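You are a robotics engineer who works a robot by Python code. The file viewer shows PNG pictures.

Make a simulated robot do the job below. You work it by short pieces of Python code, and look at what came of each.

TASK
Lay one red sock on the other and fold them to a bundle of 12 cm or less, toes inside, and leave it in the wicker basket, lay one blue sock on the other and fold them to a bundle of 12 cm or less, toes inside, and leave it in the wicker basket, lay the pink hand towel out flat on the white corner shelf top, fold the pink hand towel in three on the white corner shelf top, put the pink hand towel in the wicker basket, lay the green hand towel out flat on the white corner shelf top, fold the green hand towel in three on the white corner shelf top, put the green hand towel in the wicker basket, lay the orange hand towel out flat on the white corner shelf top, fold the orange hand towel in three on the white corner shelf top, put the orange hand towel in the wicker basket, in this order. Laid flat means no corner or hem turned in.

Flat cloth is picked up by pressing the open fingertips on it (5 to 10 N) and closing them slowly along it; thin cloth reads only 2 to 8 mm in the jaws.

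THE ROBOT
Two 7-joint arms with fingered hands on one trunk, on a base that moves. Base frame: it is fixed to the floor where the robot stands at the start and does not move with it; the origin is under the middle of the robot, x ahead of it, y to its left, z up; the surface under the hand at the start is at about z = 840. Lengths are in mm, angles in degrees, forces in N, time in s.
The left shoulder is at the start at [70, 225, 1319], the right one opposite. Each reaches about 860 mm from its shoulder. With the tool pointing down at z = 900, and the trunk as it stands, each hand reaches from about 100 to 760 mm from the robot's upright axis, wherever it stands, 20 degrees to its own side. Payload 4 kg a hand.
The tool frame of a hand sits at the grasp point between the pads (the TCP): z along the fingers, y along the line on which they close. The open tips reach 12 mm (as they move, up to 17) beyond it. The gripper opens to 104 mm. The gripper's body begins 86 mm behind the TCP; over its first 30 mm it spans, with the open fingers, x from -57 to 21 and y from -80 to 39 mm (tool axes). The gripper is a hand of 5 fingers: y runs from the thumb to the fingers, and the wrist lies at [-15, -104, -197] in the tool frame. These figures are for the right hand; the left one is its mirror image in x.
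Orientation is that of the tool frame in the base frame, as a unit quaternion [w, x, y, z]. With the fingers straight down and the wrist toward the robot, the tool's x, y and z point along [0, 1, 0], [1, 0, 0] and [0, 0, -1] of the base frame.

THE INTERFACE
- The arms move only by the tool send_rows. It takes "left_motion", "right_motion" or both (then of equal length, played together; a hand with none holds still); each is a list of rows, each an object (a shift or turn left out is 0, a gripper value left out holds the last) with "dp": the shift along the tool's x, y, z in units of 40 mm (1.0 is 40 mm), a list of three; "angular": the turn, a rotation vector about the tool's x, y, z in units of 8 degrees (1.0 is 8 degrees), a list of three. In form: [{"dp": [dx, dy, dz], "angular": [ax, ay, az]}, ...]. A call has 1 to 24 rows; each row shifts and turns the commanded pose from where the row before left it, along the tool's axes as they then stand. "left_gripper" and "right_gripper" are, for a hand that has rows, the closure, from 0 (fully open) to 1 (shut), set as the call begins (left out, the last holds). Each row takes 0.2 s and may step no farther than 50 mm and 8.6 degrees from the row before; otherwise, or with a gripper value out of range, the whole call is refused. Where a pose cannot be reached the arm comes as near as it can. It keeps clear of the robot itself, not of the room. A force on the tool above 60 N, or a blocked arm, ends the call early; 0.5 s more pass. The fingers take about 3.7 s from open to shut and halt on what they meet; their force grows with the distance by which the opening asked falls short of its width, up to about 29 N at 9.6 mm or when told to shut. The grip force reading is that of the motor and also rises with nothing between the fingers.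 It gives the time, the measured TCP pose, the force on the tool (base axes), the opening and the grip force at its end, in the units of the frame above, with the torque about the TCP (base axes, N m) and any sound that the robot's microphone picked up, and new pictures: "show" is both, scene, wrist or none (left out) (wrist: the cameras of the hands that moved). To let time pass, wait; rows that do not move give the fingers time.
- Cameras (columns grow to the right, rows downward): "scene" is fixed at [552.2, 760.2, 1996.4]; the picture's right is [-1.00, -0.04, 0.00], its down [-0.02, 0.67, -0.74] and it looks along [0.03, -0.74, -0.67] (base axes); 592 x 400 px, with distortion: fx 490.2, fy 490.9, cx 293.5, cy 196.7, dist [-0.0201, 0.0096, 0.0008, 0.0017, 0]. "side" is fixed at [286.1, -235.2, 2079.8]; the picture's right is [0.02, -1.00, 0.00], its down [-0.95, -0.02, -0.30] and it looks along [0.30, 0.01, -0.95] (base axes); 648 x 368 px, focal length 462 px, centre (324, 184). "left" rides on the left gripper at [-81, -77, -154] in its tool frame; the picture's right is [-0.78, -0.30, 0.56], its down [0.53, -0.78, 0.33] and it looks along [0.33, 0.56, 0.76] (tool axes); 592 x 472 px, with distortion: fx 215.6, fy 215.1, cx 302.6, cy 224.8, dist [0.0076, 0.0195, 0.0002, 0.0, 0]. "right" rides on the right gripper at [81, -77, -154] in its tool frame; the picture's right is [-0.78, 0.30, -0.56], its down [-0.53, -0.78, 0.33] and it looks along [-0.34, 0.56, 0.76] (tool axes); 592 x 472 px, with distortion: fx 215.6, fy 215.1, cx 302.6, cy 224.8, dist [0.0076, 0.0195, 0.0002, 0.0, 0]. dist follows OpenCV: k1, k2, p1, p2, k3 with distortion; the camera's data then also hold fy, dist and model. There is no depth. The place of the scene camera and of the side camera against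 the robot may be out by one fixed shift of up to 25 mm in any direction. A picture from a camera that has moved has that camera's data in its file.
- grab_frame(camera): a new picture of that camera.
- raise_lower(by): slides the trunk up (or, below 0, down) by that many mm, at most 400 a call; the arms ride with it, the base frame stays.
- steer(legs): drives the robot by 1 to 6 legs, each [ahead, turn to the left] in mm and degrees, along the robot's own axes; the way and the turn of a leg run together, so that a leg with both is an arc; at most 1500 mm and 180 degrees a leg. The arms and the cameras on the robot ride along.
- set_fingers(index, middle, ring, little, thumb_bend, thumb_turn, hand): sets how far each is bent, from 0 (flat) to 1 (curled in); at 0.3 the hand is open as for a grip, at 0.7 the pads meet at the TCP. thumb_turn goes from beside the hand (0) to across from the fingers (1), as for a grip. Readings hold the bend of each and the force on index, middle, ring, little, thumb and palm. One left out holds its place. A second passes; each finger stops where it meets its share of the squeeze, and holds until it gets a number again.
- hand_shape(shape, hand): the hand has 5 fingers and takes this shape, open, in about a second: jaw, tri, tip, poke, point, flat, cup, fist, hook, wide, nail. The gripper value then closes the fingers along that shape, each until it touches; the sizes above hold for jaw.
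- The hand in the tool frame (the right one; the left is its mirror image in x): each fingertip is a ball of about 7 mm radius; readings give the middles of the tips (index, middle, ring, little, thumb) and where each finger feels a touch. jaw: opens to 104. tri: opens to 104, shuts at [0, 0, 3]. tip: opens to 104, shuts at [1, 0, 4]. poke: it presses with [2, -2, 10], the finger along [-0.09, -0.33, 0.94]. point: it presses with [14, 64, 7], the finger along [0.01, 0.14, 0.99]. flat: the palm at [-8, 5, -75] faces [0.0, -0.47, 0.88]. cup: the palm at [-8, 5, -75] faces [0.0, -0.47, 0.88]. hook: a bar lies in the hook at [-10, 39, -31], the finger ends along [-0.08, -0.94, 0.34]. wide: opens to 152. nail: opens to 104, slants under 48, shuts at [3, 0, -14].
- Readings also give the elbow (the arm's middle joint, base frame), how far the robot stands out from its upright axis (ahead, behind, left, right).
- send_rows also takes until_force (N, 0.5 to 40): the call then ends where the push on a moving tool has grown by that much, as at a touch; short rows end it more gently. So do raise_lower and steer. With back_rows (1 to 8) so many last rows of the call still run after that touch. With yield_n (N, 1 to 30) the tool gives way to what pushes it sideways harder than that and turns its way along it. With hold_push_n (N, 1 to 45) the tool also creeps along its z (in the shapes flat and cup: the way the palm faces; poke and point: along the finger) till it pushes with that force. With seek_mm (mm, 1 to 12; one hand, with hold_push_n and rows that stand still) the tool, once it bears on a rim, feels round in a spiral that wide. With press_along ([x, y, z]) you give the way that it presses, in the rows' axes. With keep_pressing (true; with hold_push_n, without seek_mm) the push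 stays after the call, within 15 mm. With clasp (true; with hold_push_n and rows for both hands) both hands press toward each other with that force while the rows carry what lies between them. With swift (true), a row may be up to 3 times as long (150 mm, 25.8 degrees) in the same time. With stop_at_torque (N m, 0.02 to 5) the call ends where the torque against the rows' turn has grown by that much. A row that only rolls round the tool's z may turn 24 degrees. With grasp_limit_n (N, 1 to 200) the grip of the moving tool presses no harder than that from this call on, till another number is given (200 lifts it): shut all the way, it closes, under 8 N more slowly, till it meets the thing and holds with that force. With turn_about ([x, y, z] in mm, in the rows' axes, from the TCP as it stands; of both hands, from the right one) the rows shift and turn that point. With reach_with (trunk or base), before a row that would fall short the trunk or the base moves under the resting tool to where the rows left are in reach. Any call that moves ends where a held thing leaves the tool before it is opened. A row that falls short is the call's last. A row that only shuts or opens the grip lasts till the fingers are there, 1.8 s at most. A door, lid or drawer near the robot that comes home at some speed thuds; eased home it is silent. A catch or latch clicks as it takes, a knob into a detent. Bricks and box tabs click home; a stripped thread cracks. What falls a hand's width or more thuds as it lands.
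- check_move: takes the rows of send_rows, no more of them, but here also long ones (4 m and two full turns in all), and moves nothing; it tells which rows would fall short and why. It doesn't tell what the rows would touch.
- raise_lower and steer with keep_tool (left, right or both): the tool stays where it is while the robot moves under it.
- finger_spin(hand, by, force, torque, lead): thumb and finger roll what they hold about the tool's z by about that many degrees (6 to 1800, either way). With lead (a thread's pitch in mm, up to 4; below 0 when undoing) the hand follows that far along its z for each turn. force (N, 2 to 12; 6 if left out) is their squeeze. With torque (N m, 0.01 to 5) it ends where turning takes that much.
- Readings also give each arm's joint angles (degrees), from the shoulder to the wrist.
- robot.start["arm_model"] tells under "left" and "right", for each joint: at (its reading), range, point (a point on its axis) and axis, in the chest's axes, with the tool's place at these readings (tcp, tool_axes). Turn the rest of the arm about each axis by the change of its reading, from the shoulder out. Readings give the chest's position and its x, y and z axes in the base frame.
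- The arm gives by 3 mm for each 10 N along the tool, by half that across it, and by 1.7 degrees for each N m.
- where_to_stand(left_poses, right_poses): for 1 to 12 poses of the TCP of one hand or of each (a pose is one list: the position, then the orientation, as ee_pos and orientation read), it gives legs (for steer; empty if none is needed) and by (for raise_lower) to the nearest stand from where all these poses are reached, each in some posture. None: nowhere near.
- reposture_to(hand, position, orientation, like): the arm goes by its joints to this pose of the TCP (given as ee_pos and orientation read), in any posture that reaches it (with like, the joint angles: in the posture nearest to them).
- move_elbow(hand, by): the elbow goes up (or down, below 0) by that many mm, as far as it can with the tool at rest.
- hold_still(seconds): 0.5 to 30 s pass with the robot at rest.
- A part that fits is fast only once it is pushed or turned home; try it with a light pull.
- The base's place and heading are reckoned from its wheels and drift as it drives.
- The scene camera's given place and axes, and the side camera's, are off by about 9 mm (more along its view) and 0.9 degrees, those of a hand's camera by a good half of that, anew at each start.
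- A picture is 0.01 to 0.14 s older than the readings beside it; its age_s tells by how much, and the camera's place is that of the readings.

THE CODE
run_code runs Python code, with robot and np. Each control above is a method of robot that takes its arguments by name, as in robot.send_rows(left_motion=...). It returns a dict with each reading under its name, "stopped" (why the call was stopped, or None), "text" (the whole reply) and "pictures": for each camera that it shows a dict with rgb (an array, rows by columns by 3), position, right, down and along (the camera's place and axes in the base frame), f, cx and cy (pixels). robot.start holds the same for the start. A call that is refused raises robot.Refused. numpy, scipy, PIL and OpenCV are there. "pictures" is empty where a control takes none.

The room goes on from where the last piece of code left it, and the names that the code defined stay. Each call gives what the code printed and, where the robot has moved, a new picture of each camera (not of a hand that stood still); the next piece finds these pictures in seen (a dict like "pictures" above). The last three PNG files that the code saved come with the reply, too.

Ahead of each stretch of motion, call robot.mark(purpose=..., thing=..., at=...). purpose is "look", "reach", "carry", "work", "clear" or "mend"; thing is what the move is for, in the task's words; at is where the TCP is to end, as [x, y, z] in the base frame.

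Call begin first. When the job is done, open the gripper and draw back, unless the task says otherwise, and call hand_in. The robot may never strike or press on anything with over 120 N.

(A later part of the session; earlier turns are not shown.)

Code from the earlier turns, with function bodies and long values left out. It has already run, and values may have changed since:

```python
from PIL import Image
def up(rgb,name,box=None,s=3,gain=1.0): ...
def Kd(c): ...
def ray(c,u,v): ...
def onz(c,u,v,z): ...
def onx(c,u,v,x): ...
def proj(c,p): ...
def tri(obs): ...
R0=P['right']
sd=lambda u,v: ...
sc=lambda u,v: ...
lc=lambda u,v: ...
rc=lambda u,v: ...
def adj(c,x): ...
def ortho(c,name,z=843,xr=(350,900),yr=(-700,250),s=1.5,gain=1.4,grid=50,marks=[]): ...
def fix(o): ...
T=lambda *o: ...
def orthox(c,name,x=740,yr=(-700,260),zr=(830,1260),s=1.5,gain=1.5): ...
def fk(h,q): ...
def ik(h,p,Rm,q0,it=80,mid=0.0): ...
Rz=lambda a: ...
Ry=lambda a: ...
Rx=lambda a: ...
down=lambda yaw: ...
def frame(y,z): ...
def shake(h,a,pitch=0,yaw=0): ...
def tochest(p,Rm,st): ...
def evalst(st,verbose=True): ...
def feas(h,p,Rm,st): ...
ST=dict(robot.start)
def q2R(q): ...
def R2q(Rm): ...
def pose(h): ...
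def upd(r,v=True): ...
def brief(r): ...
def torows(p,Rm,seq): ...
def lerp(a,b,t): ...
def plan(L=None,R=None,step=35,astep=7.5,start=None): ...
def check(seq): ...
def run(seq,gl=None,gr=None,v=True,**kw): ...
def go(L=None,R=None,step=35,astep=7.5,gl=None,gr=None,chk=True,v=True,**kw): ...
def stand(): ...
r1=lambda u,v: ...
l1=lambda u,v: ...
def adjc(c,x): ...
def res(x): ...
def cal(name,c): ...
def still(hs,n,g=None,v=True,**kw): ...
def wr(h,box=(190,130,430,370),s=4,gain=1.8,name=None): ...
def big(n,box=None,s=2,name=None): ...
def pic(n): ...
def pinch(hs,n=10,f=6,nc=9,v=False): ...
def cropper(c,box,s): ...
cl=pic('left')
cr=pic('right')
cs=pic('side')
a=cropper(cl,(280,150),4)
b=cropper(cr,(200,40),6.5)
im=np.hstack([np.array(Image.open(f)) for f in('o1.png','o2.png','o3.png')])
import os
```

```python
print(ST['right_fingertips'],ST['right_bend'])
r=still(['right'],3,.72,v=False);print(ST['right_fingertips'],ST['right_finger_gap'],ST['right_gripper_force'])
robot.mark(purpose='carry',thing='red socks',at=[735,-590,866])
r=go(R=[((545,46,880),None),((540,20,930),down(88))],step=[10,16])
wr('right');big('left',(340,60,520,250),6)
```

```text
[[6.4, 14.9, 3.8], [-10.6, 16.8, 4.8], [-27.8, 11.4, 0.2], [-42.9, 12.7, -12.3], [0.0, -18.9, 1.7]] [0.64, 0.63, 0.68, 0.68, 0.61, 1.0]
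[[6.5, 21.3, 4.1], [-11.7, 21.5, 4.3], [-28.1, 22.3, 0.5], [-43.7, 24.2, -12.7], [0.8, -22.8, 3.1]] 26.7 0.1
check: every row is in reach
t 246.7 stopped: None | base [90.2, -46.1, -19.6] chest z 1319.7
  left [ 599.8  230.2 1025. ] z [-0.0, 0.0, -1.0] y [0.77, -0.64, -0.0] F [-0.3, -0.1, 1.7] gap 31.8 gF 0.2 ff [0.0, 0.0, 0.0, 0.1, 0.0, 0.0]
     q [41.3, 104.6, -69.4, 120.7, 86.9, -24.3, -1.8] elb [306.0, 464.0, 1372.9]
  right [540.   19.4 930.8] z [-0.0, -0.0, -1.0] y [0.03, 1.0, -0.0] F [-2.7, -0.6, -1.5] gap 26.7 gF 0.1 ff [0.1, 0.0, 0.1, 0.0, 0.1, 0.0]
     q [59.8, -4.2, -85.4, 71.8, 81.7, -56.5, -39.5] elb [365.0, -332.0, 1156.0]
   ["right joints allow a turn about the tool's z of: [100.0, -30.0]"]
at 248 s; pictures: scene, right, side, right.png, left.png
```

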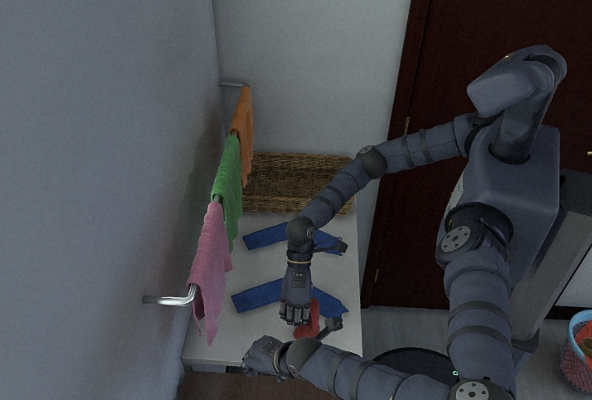

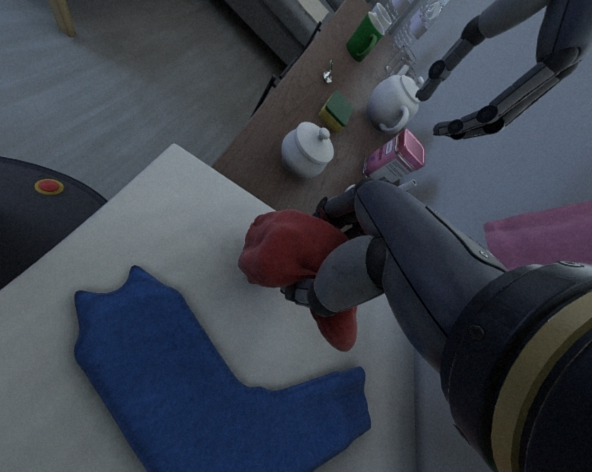

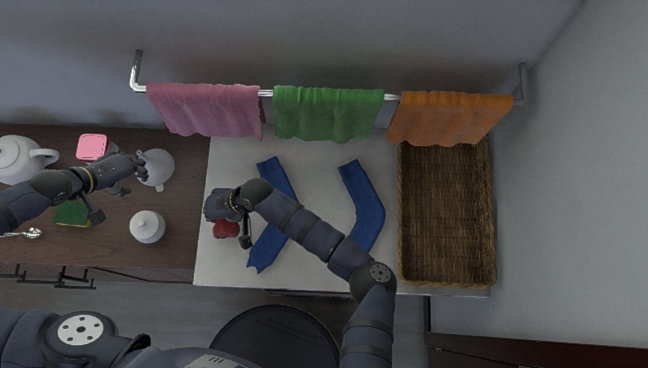

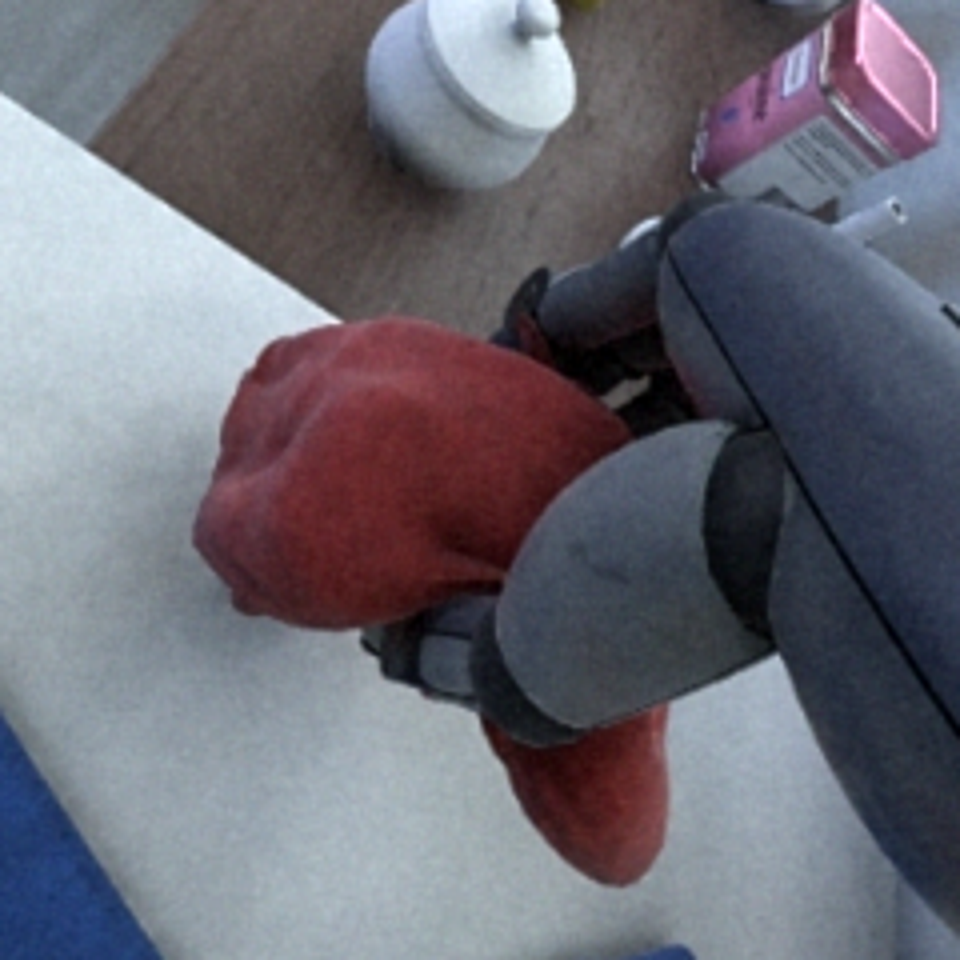

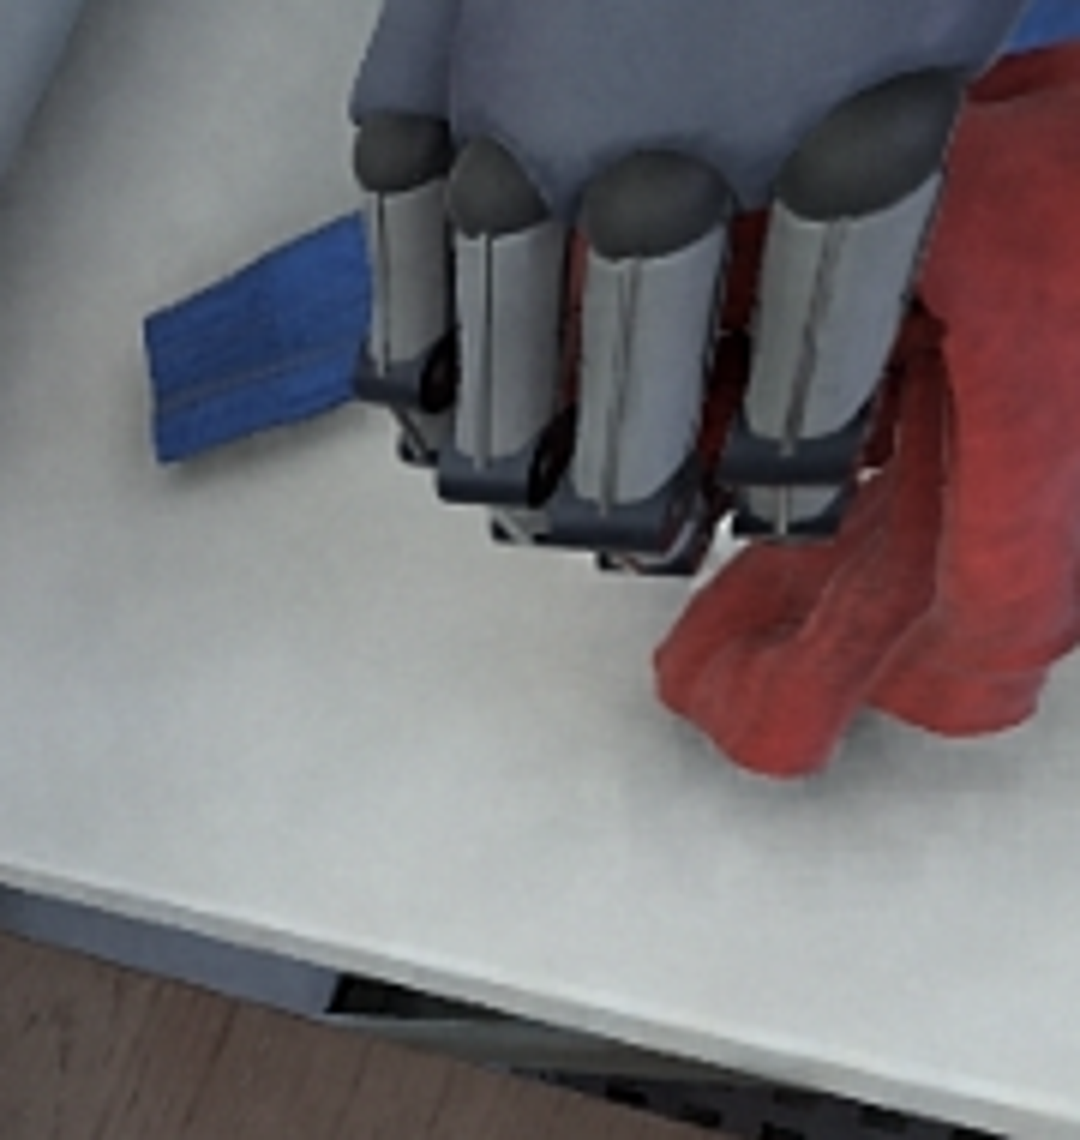

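```python
r=go(L=[((600,230,1060),down(-40)),((590,120,1120),down(-50))],R=[((545,-40,1010),down(78)),((600,-380,1105),Ry(-10)@down(22))],step=[22,30],gr=.8)
r=upd(robot.raise_lower(by=-90))
wr('right',(150,130,470,450),3.3)
```

```text
check: every row is in reach
t 251.5 stopped: None | base [90.2, -46.1, -19.6] chest z 1319.8
  left [ 590.6  120.7 1120.1] z [-0.0, 0.0, -1.0] y [0.65, -0.76, -0.0] F [1.7, 0.7, 0.4] gap 31.8 gF 0.0 ff [0.0, 0.1, 0.0, 0.0, 0.1, 0.1]
     q [47.5, 94.1, -49.5, 129.9, 85.9, -50.2, 8.4] elb [346.0, 456.0, 1335.0]
  right [ 601.  -379.  1105.2] z [0.17, -0.0, -0.99] y [0.91, 0.38, 0.15] F [-2.1, -0.3, -2.1] gap 10.0 gF 0.7 ff [0.0, 0.1, 0.0, 0.0, 0.0, 0.0]
     q [67.9, 49.4, -67.1, 104.2, 65.7, -54.3, 10.9] elb [206.0, -575.0, 1241.0]
   ["left joints allow a turn about the tool's z of: [190.0, -80.0]", "right joints allow a turn about the tool's z of: [160.0, -170.0]"]
t 253.5 stopped: None | base [90.2, -46.1, -19.6] chest z 1229.8
  left [ 590.   120.3 1031.1] z [-0.0, 0.0, -1.0] y [0.65, -0.76, -0.0] F [0.1, 0.9, 0.6] gap 31.8 gF 0.0 ff [0.0, 0.1, 0.1, 0.1, 0.0, 0.0]
     q [46.7, 94.2, -48.6, 129.9, 86.0, -50.1, 8.4] elb [346.0, 456.0, 1246.0]
  right [ 600.7 -378.9 1016.4] z [0.17, -0.01, -0.99] y [0.91, 0.38, 0.15] F [-2.9, -0.1, -1.4] gap 8.8 gF 0.1 ff [0.0, 0.0, 0.0, 0.0, 0.1, 0.0]
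     q [68.6, 49.5, -67.8, 104.3, 65.9, -54.1, 11.2] elb [206.0, -576.0, 1154.0]
at 254 s; pictures: scene, right, left, side, right.png
```

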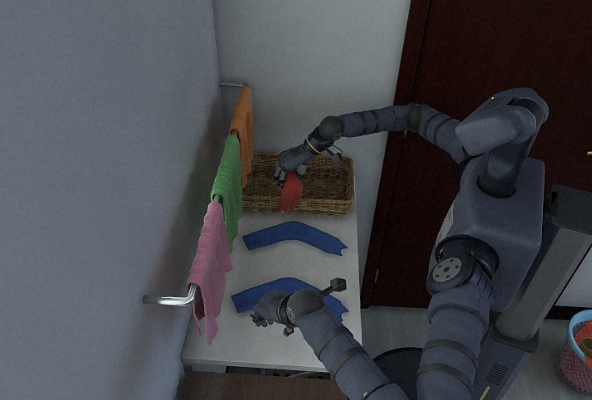

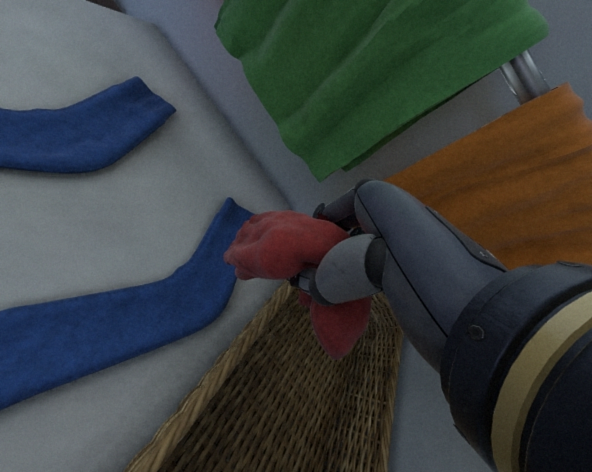

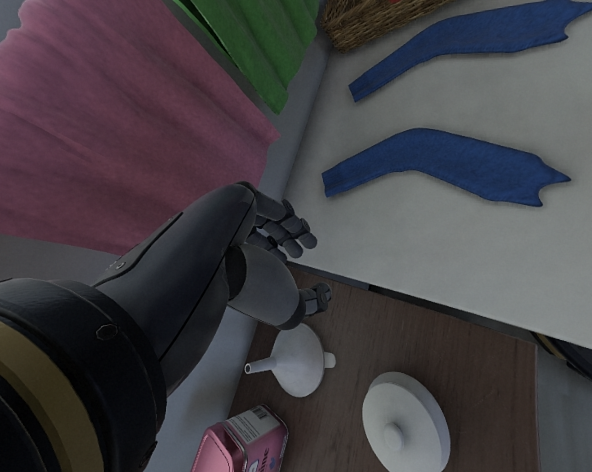

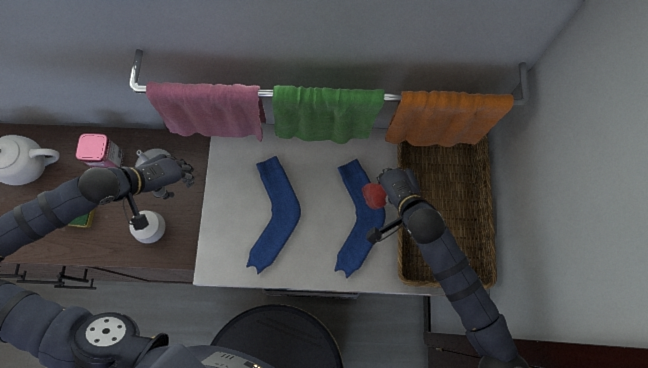

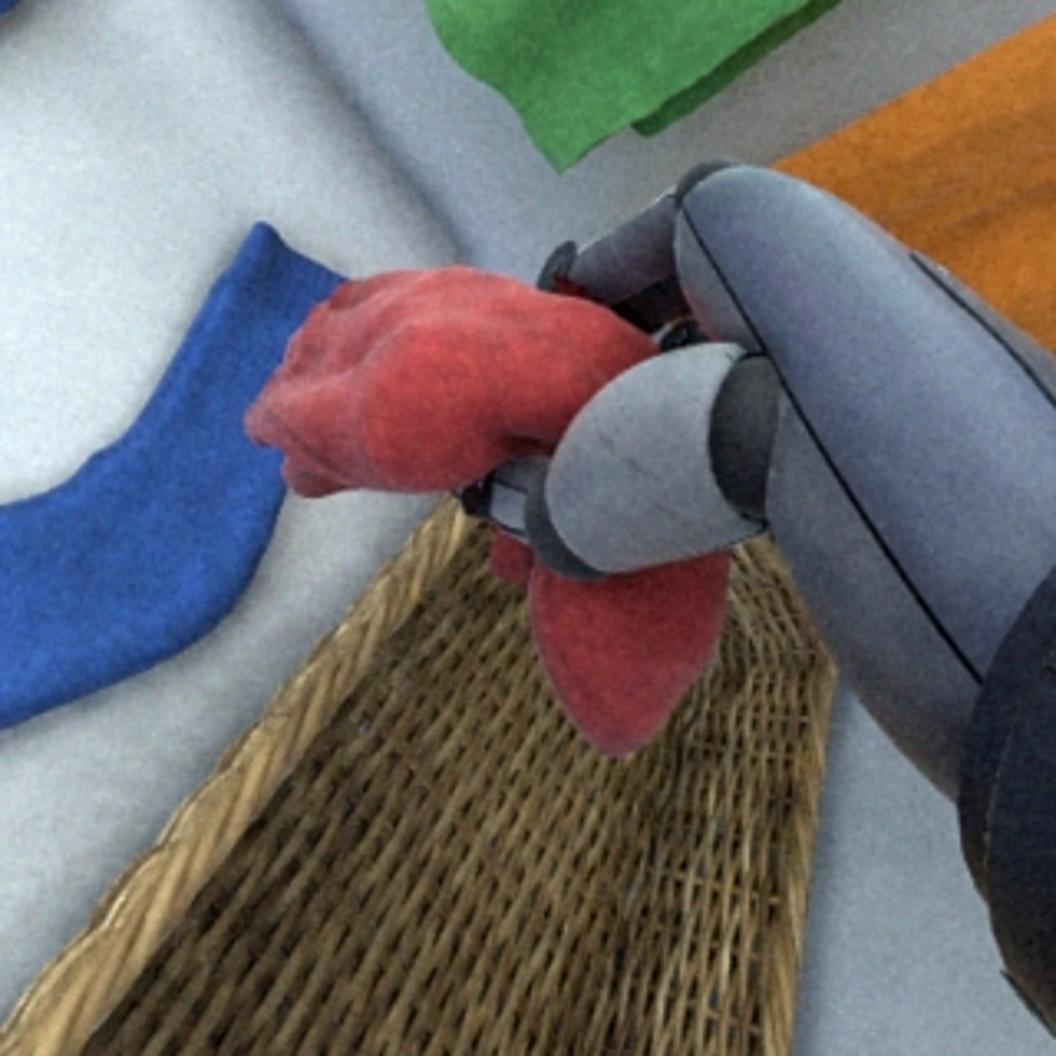

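```python
robot.mark(purpose='carry',thing='red socks',at=[735,-497,868])
r=go(R=[((650,-500,1012),Ry(-16)@down(8)),((690,-548,965),Ry(-20)@down(-2)),((708,-550,932),Ry(-20)@down(-4))],step=[25,18,12])
wr('right',(130,130,450,450),3.3);big('scene',(220,120,380,230),7)
```

```text
check: every row is in reach
t 257.4 stopped: None | base [90.2, -46.1, -19.6] chest z 1229.8
  left [ 590.5  120.4 1030.2] z [-0.0, 0.0, -1.0] y [0.65, -0.76, -0.0] F [-0.5, 1.4, 0.4] gap 31.8 gF 0.0 ff [0.0, 0.1, 0.1, 0.0, 0.1, 0.0]
     q [46.7, 94.2, -48.7, 129.9, 85.9, -50.0, 8.5] elb [346.0, 456.0, 1246.0]
  right [ 707.9 -549.6  929.4] z [0.35, 0.0, -0.94] y [0.94, -0.07, 0.34] F [-3.0, -2.8, -0.6] gap 8.8 gF 0.8 ff [0.0, 0.0, 0.0, 0.0, 0.1, 0.1]
     q [60.3, 41.3, -64.4, 66.7, 59.9, -29.0, 11.5] elb [232.0, -548.0, 1109.0]
   ["right joints allow a turn about the tool's z of: [120.0, 0.0]"]
at 258 s; pictures: scene, right, side, right.png, scene.png
```

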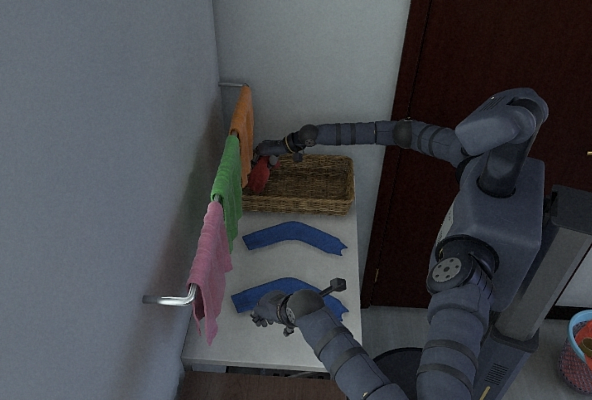

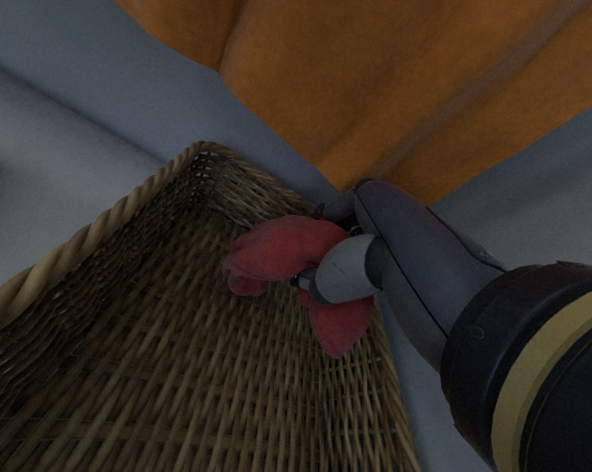

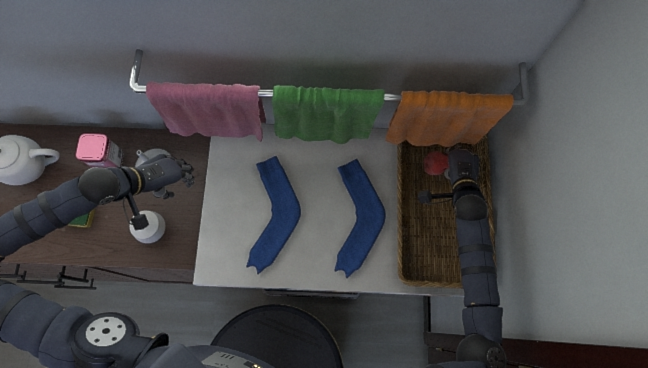

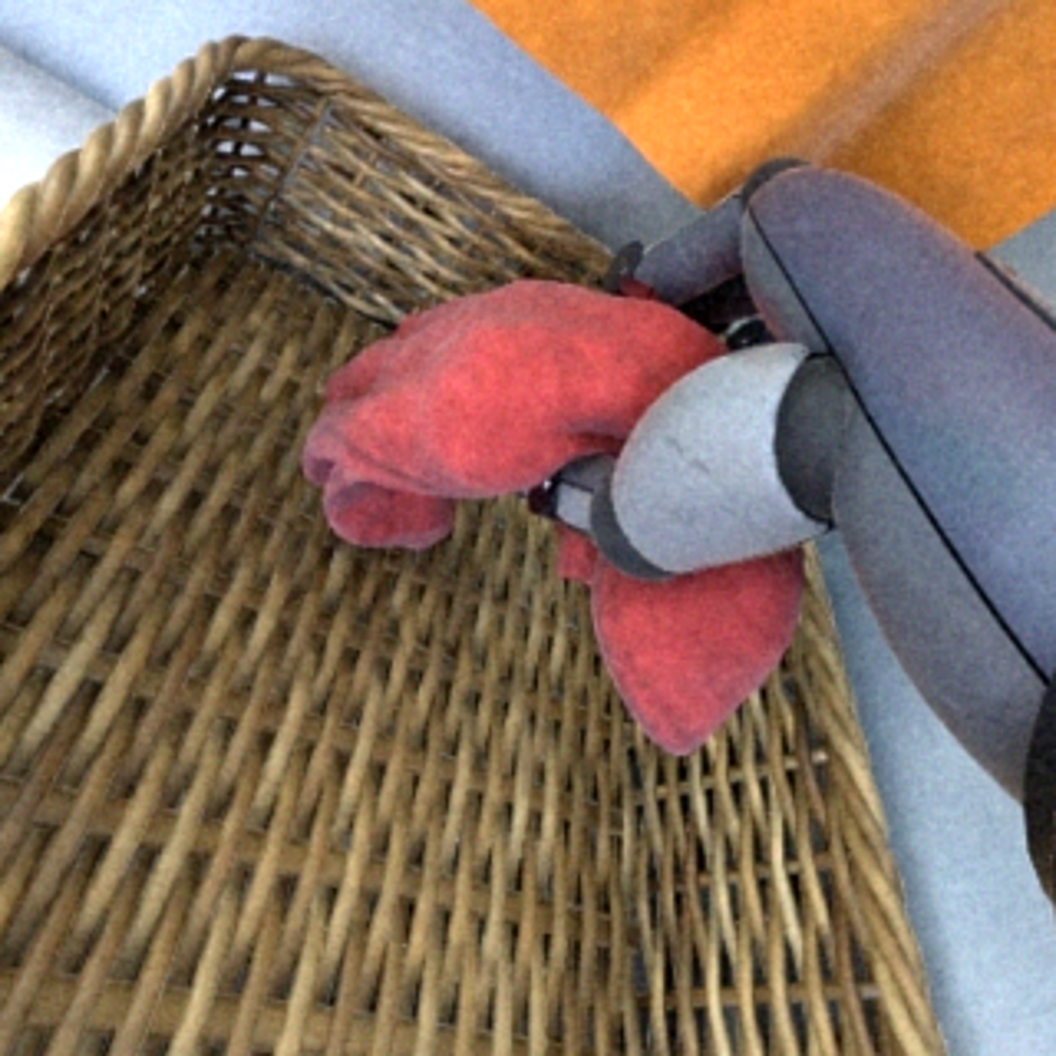

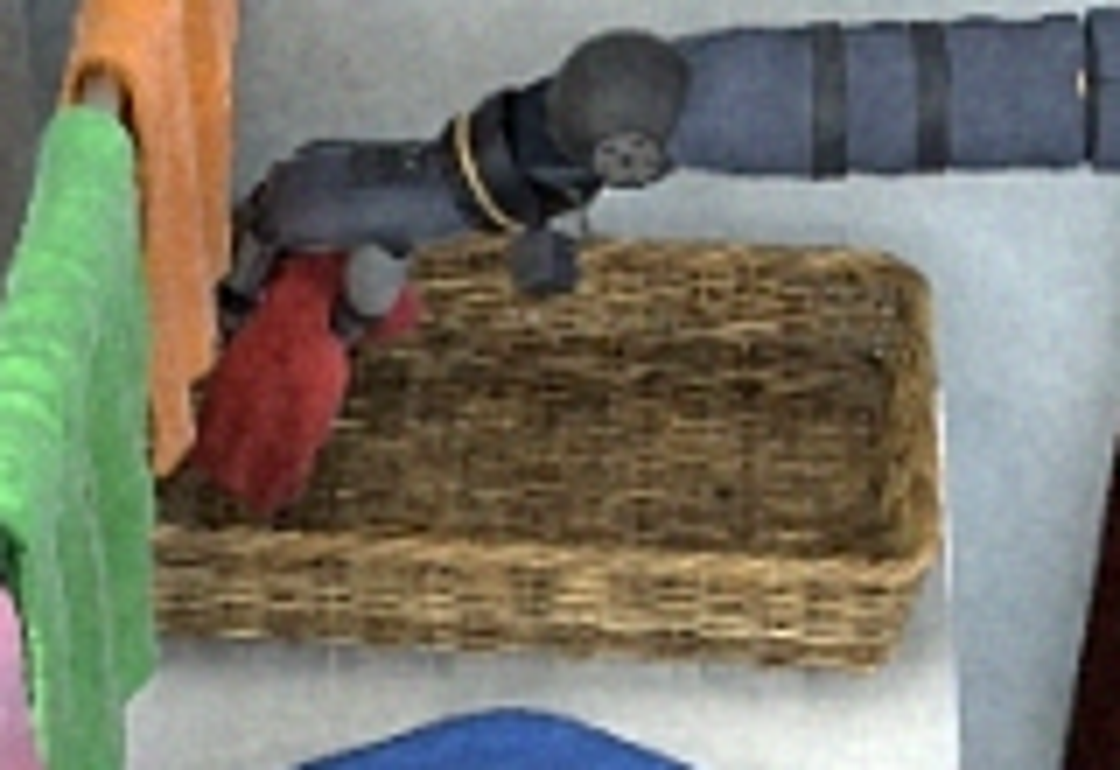

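```python
print(pose('right'),pose('left'))
```

```text
(array([ 707.9, -549.6,  929.4]), array([[ 0.1,  0.9,  0.3],
       [ 1. , -0.1,  0. ],
       [ 0. ,  0.3, -0.9]])) (array([ 590.5,  120.4, 1030.2]), array([[ 0.8,  0.6, -0. ],
       [ 0.6, -0.8,  0. ],
       [ 0. , -0. , -1. ]]))
at 258 s; pictures: none, as the robot has not moved
```

```python
big('side',None,2,'side.png');big('scene',None,2,'scene.png');wr('right',(100,60,520,440),3)
```

```text
at 258 s; pictures: side.png, scene.png, right.png
```

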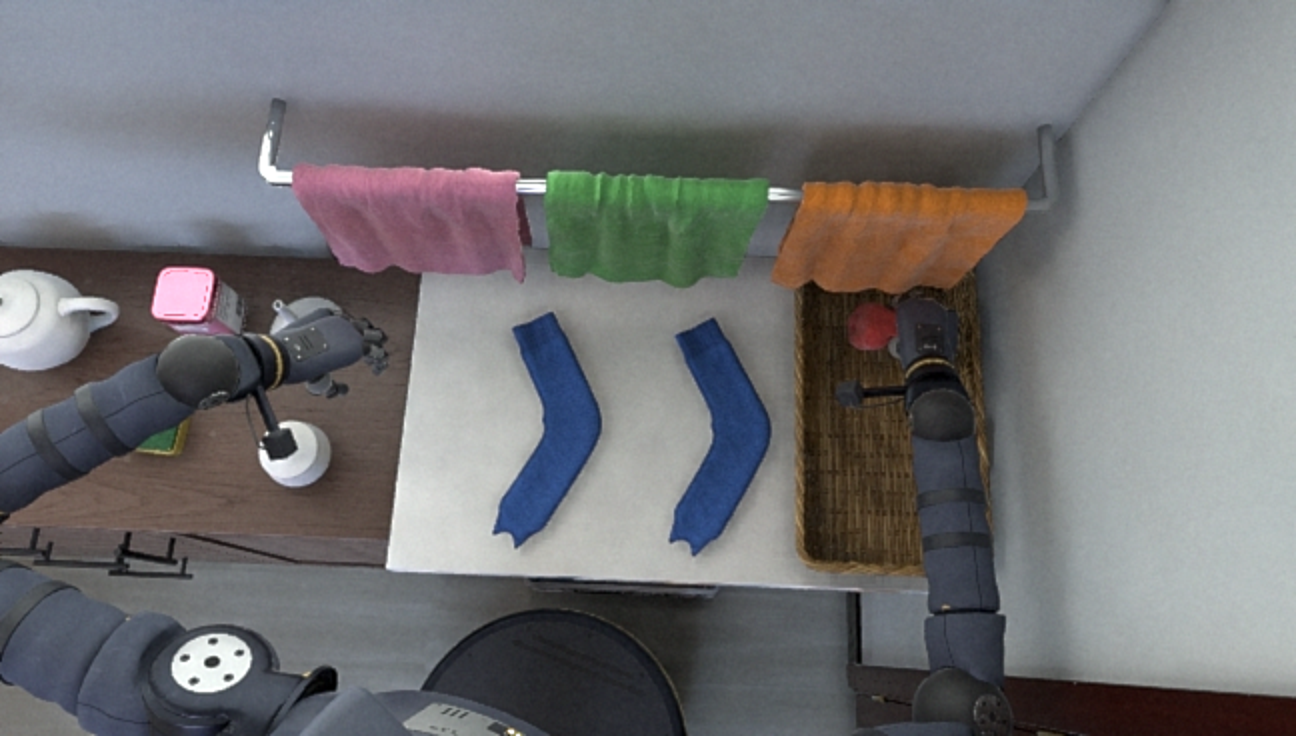

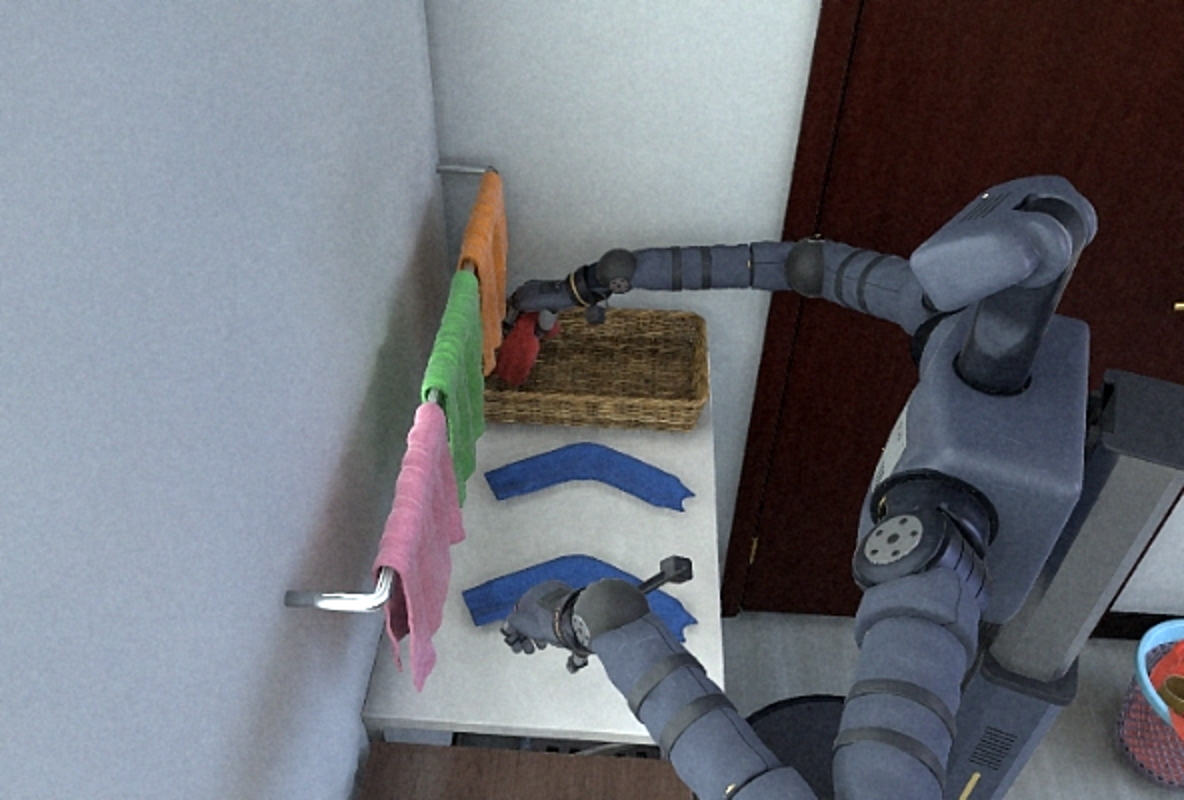

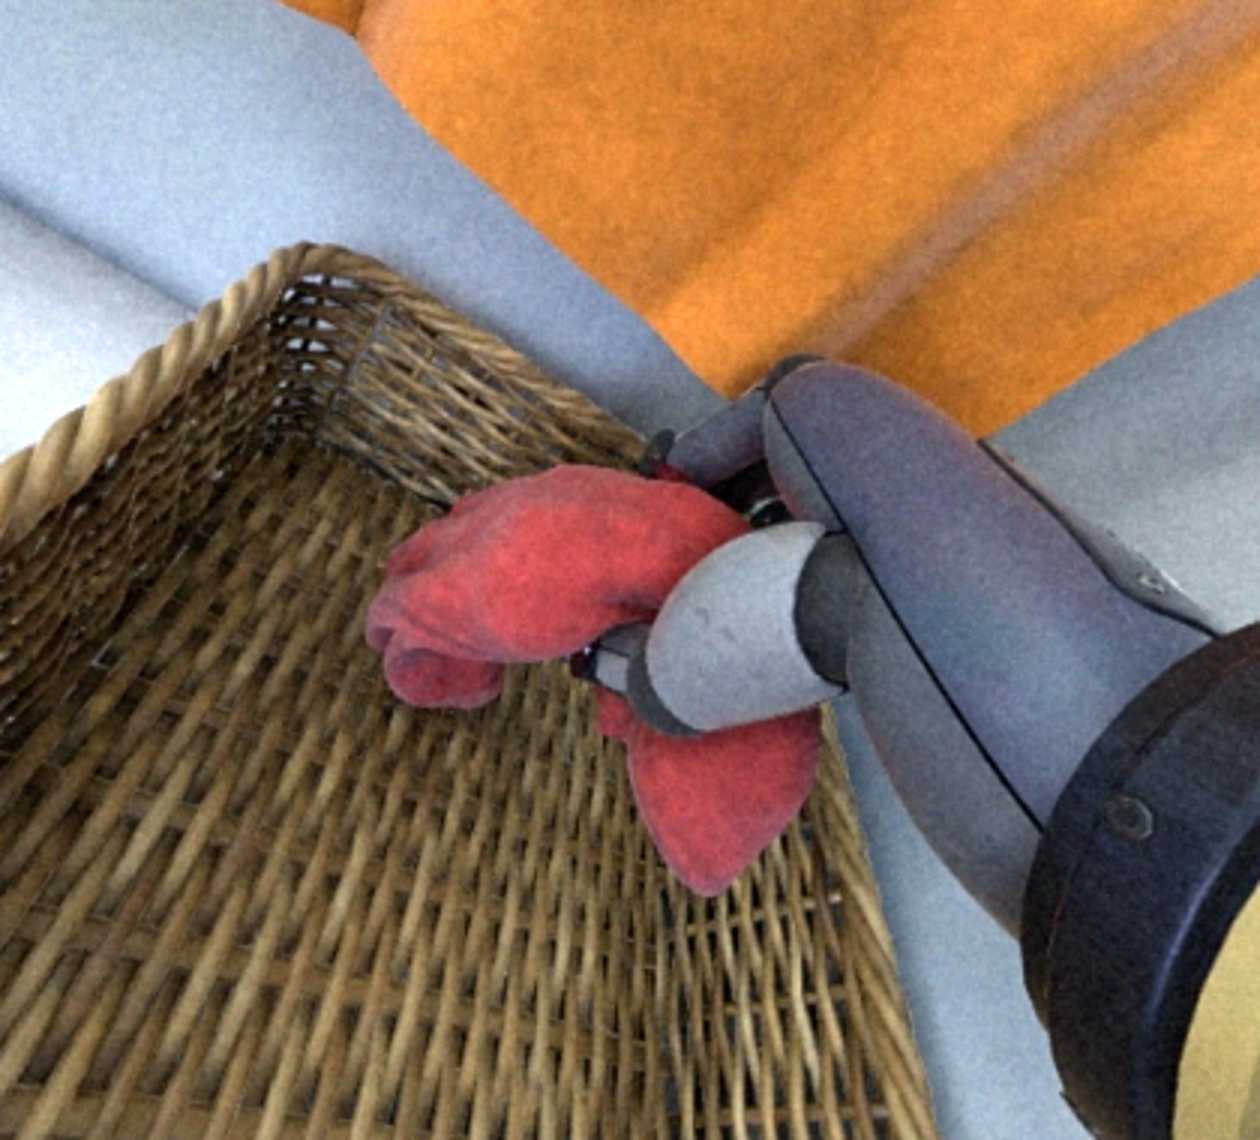

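```python
cs=pic('scene');cd=pic('side');cr=pic('right')
big('scene',(225,125,315,215),10,'scene.png');big('side',(405,130,495,200),10,'side.png')
```

```text
at 258 s; pictures: scene.png, side.png
```

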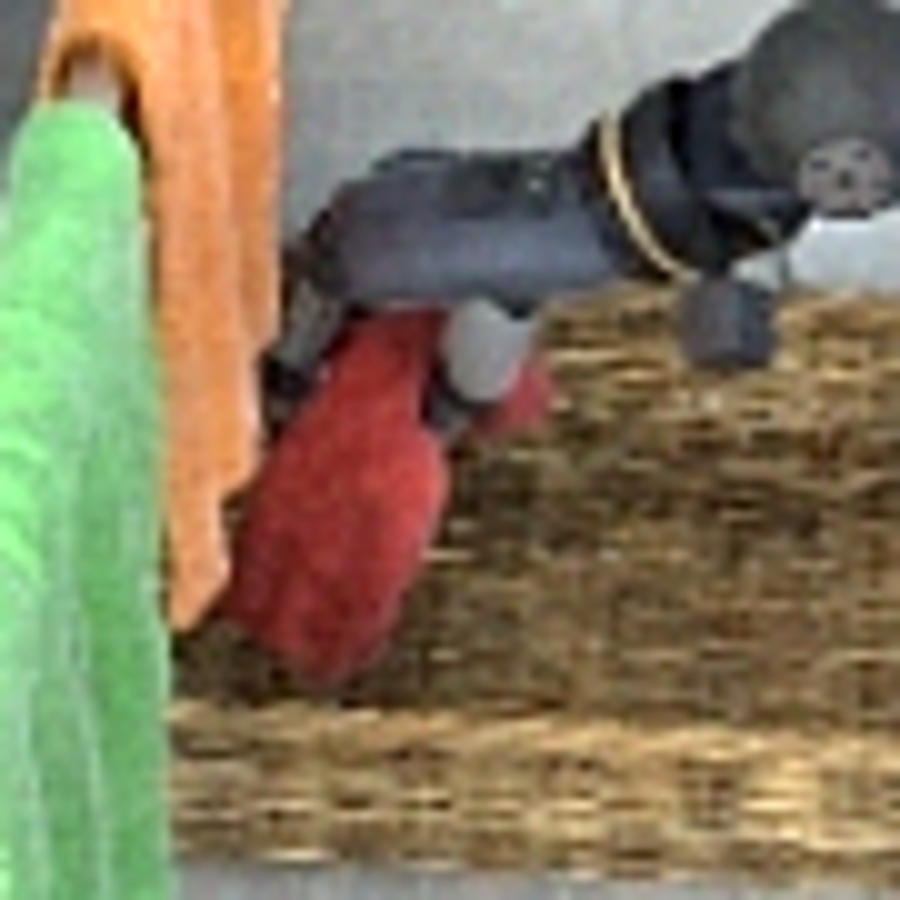

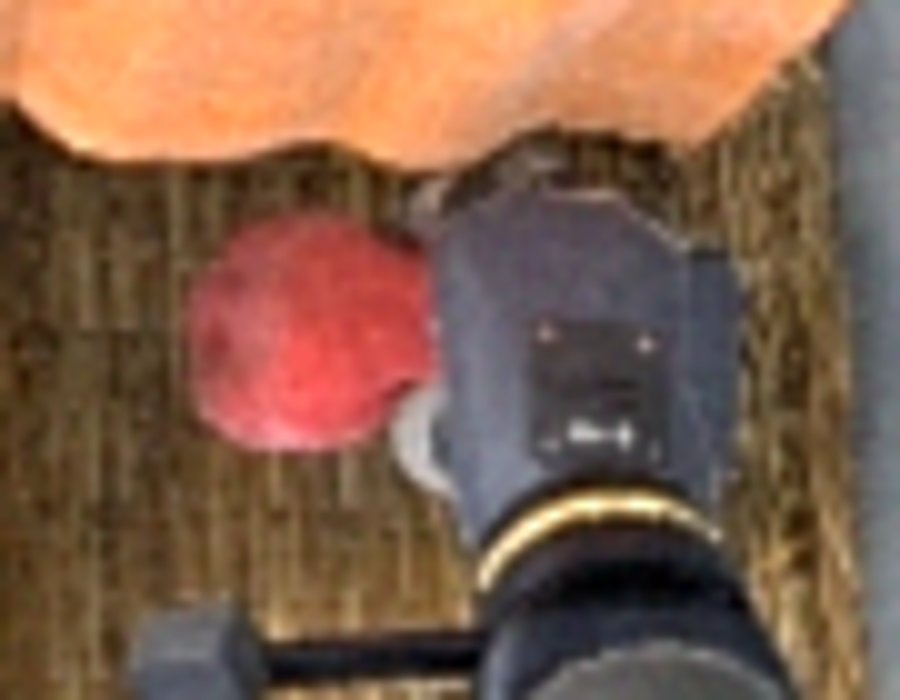

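```python
for uv in [(225,274),(233,290),(250,295),(265,290)]:
    print(uv,tri([(cs,258,193),(cr,*uv)]))
print(tri([(cs,247,186),(cr,230,243)]),tri([(cs,247,186),(cr,250,228)]))
print('heel',tri([(cs,280,164),(cr,336,357)]))
print(onz(cd,424,165,880),onz(cd,436,152,900),onz(cd,436,175,930))
```

```text
(225, 274) (array([ 709.7, -510.3,  862.5]), [0.1, 0.1])
(233, 290) (array([ 710.9, -529.4,  843.3]), [1.9, 1.9])
(250, 295) (array([ 717. , -551.8,  827.7]), [3.1, 3.1])
(265, 290) (array([ 722.6, -562.6,  827.2]), [11.6, 11.6])
(array([ 739.7, -505.4,  886.3]), [10.7, 10.7]) (array([ 746.8, -509.5,  895.5]), [1.4, 1.4])
heel (array([ 636. , -579.4,  937.8]), [1.1, 1.1])
[ 714.8 -505.1  880. ] [ 746.2 -535.4  900. ] [ 669.  -524.5  930. ]
at 258 s; pictures: none, as the robot has not moved
```

```python
robot.mark(purpose='carry',thing='red sock bundle',at=[730,-497,872])
r=go(R=[((711,-549,912),None),((718,-530,900),None),((726,-508,886),None),((730,-497,872),None)],step=12)
big('scene',(225,135,315,225),10,'scene.png');big('side',(385,130,475,200),10,'side.png');wr('right',(170,150,400,380),4)
```

```text
check: every row is in reach
t 259.7 stopped: None | base [90.2, -46.1, -19.6] chest z 1229.8
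  left [ 590.3  120.5 1030.3] z [-0.0, 0.0, -1.0] y [0.65, -0.76, -0.0] F [-0.6, 1.4, 0.5] gap 31.8 gF 0.1 ff [0.0, 0.0, 0.1, 0.1, 0.0, 0.1]
     q [46.7, 94.2, -48.8, 129.9, 85.9, -50.0, 8.5] elb [346.0, 456.0, 1246.0]
  right [ 729.5 -496.8  872.1] z [0.35, 0.0, -0.94] y [0.94, -0.07, 0.34] F [0.9, -2.4, 0.5] gap 8.8 gF 0.4 ff [0.1, 0.0, 0.0, 0.1, 0.0, 0.1]
     q [55.2, 32.6, -63.0, 61.9, 46.4, -25.9, 19.8] elb [256.0, -513.0, 1073.0]
   ["right joints allow a turn about the tool's z of: [110.0, 0.0]"]
at 262 s; pictures: scene, right, side, scene.png, side.png, right.png
```

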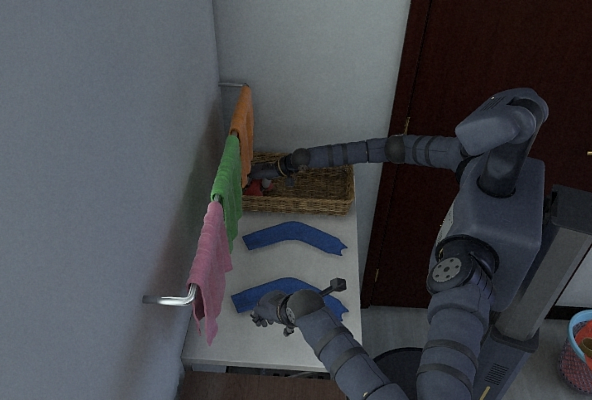

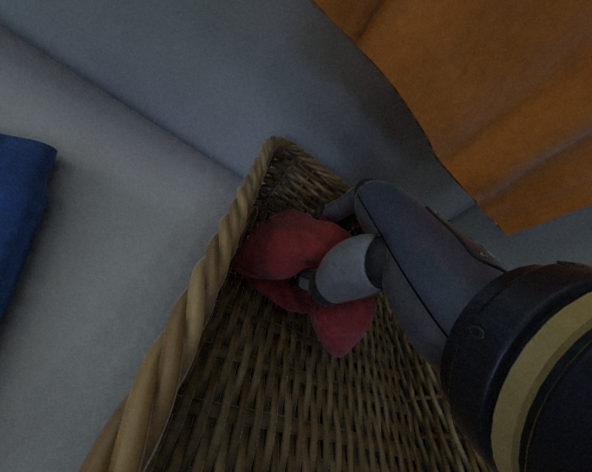

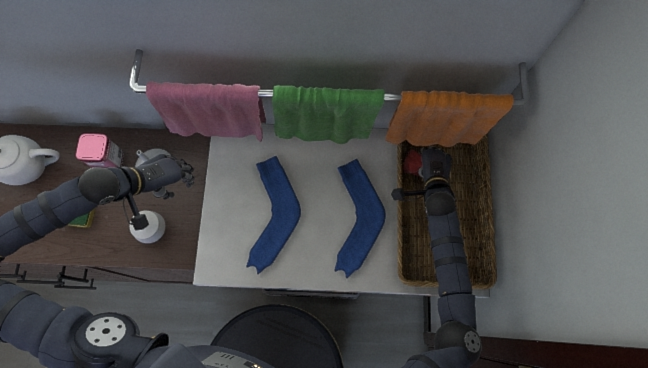

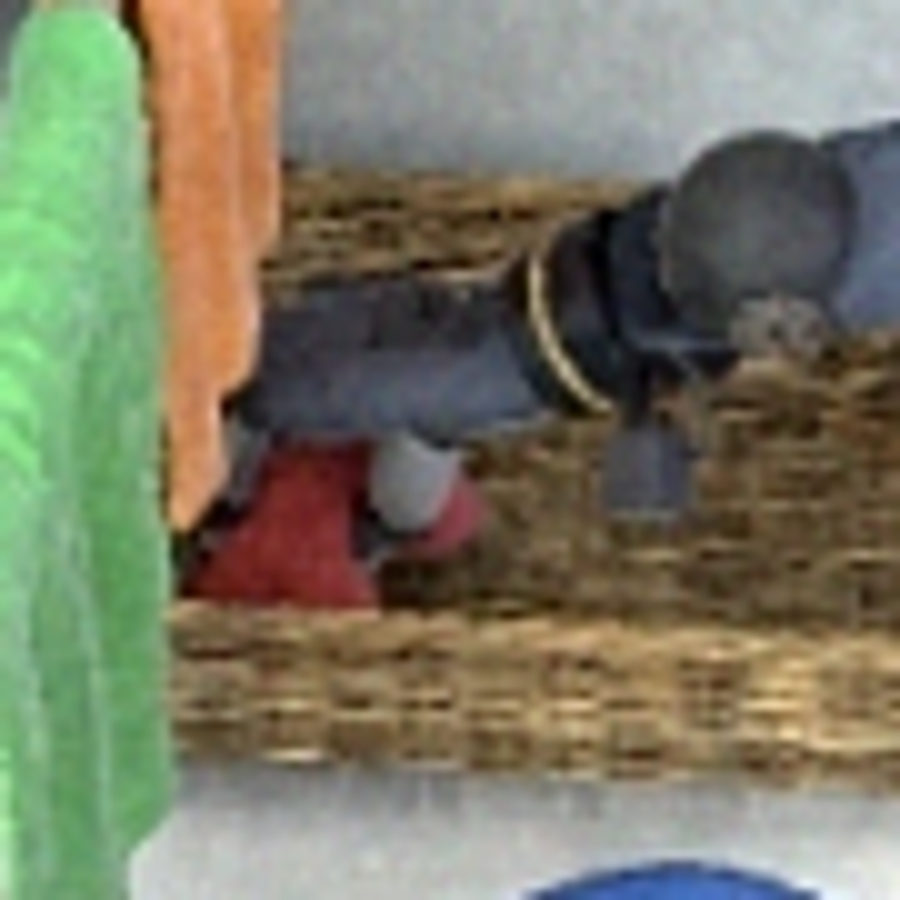

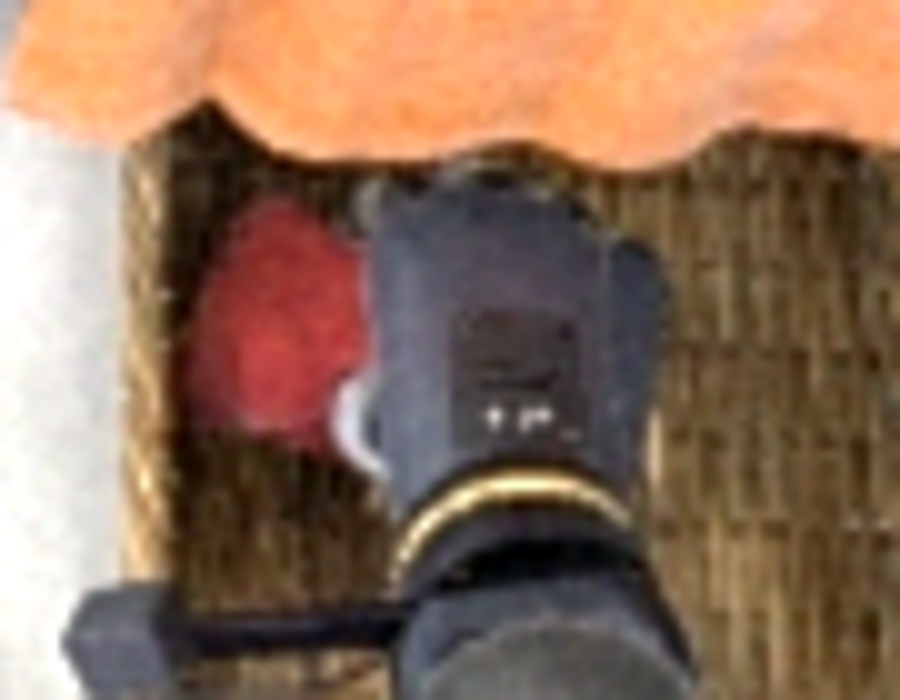

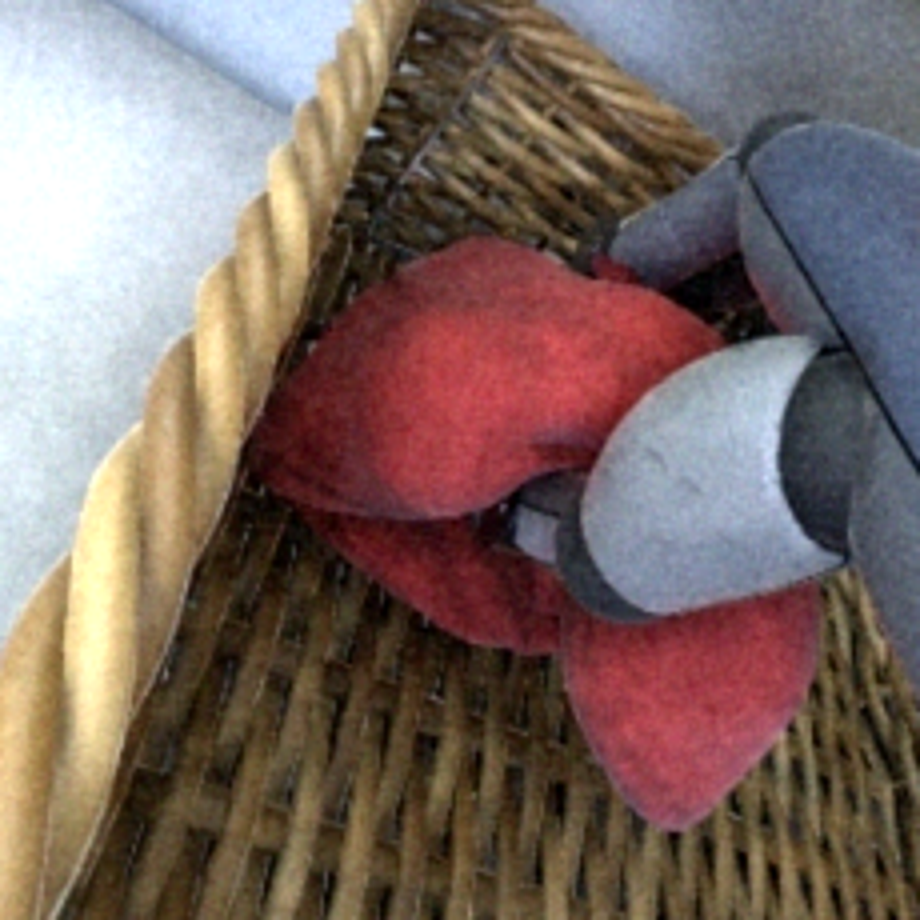

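```python
robot.mark(purpose='clear',thing='red sock bundle',at=[600,-500,1000])
R0=pose('right')[1]
r=go(R=[((731,-491,873),None)],step=8,v=False)
r=still(['right'],7,0.36,v=False)
r=go(R=[((727,-491,897),Ry(-25)@down(-4)),((712,-491,930),Ry(-33)@down(-4)),((670,-495,955),Ry(-30)@down(-4)),((610,-520,975),Ry(-12)@down(-4))],step=[12,16,25,35],astep=6)
big('scene',(225,135,315,225),10,'scene.png');big('side',(385,130,475,200),10,'side.png');wr('right',(170,100,400,330),4)
```

```text
check: every row is in reach
check: every row is in reach
t 267.8 stopped: None | base [90.2, -46.1, -19.6] chest z 1230.2
  left [ 590.4  120.2 1030.2] z [-0.0, 0.0, -1.0] y [0.65, -0.76, -0.0] F [0.8, 1.0, -0.7] gap 31.8 gF 0.0 ff [0.0, 0.0, 0.0, 0.1, 0.0, 0.0]
     q [46.6, 94.2, -48.8, 129.9, 85.8, -50.0, 8.5] elb [346.0, 456.0, 1246.0]
  right [ 610.7 -520.   972. ] z [0.21, 0.01, -0.98] y [0.98, -0.07, 0.21] F [-1.8, -2.4, -1.7] gap 66.5 gF 0.1 ff [0.1, 0.1, 0.0, 0.0, 0.0, 0.0]
     q [56.0, 54.8, -57.7, 94.0, 54.8, -48.0, 24.0] elb [161.0, -582.0, 1125.0]
   ["right joints allow a turn about the tool's z of: [190.0, -120.0]"]
at 270 s; pictures: scene, right, side, scene.png, side.png, right.png
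```

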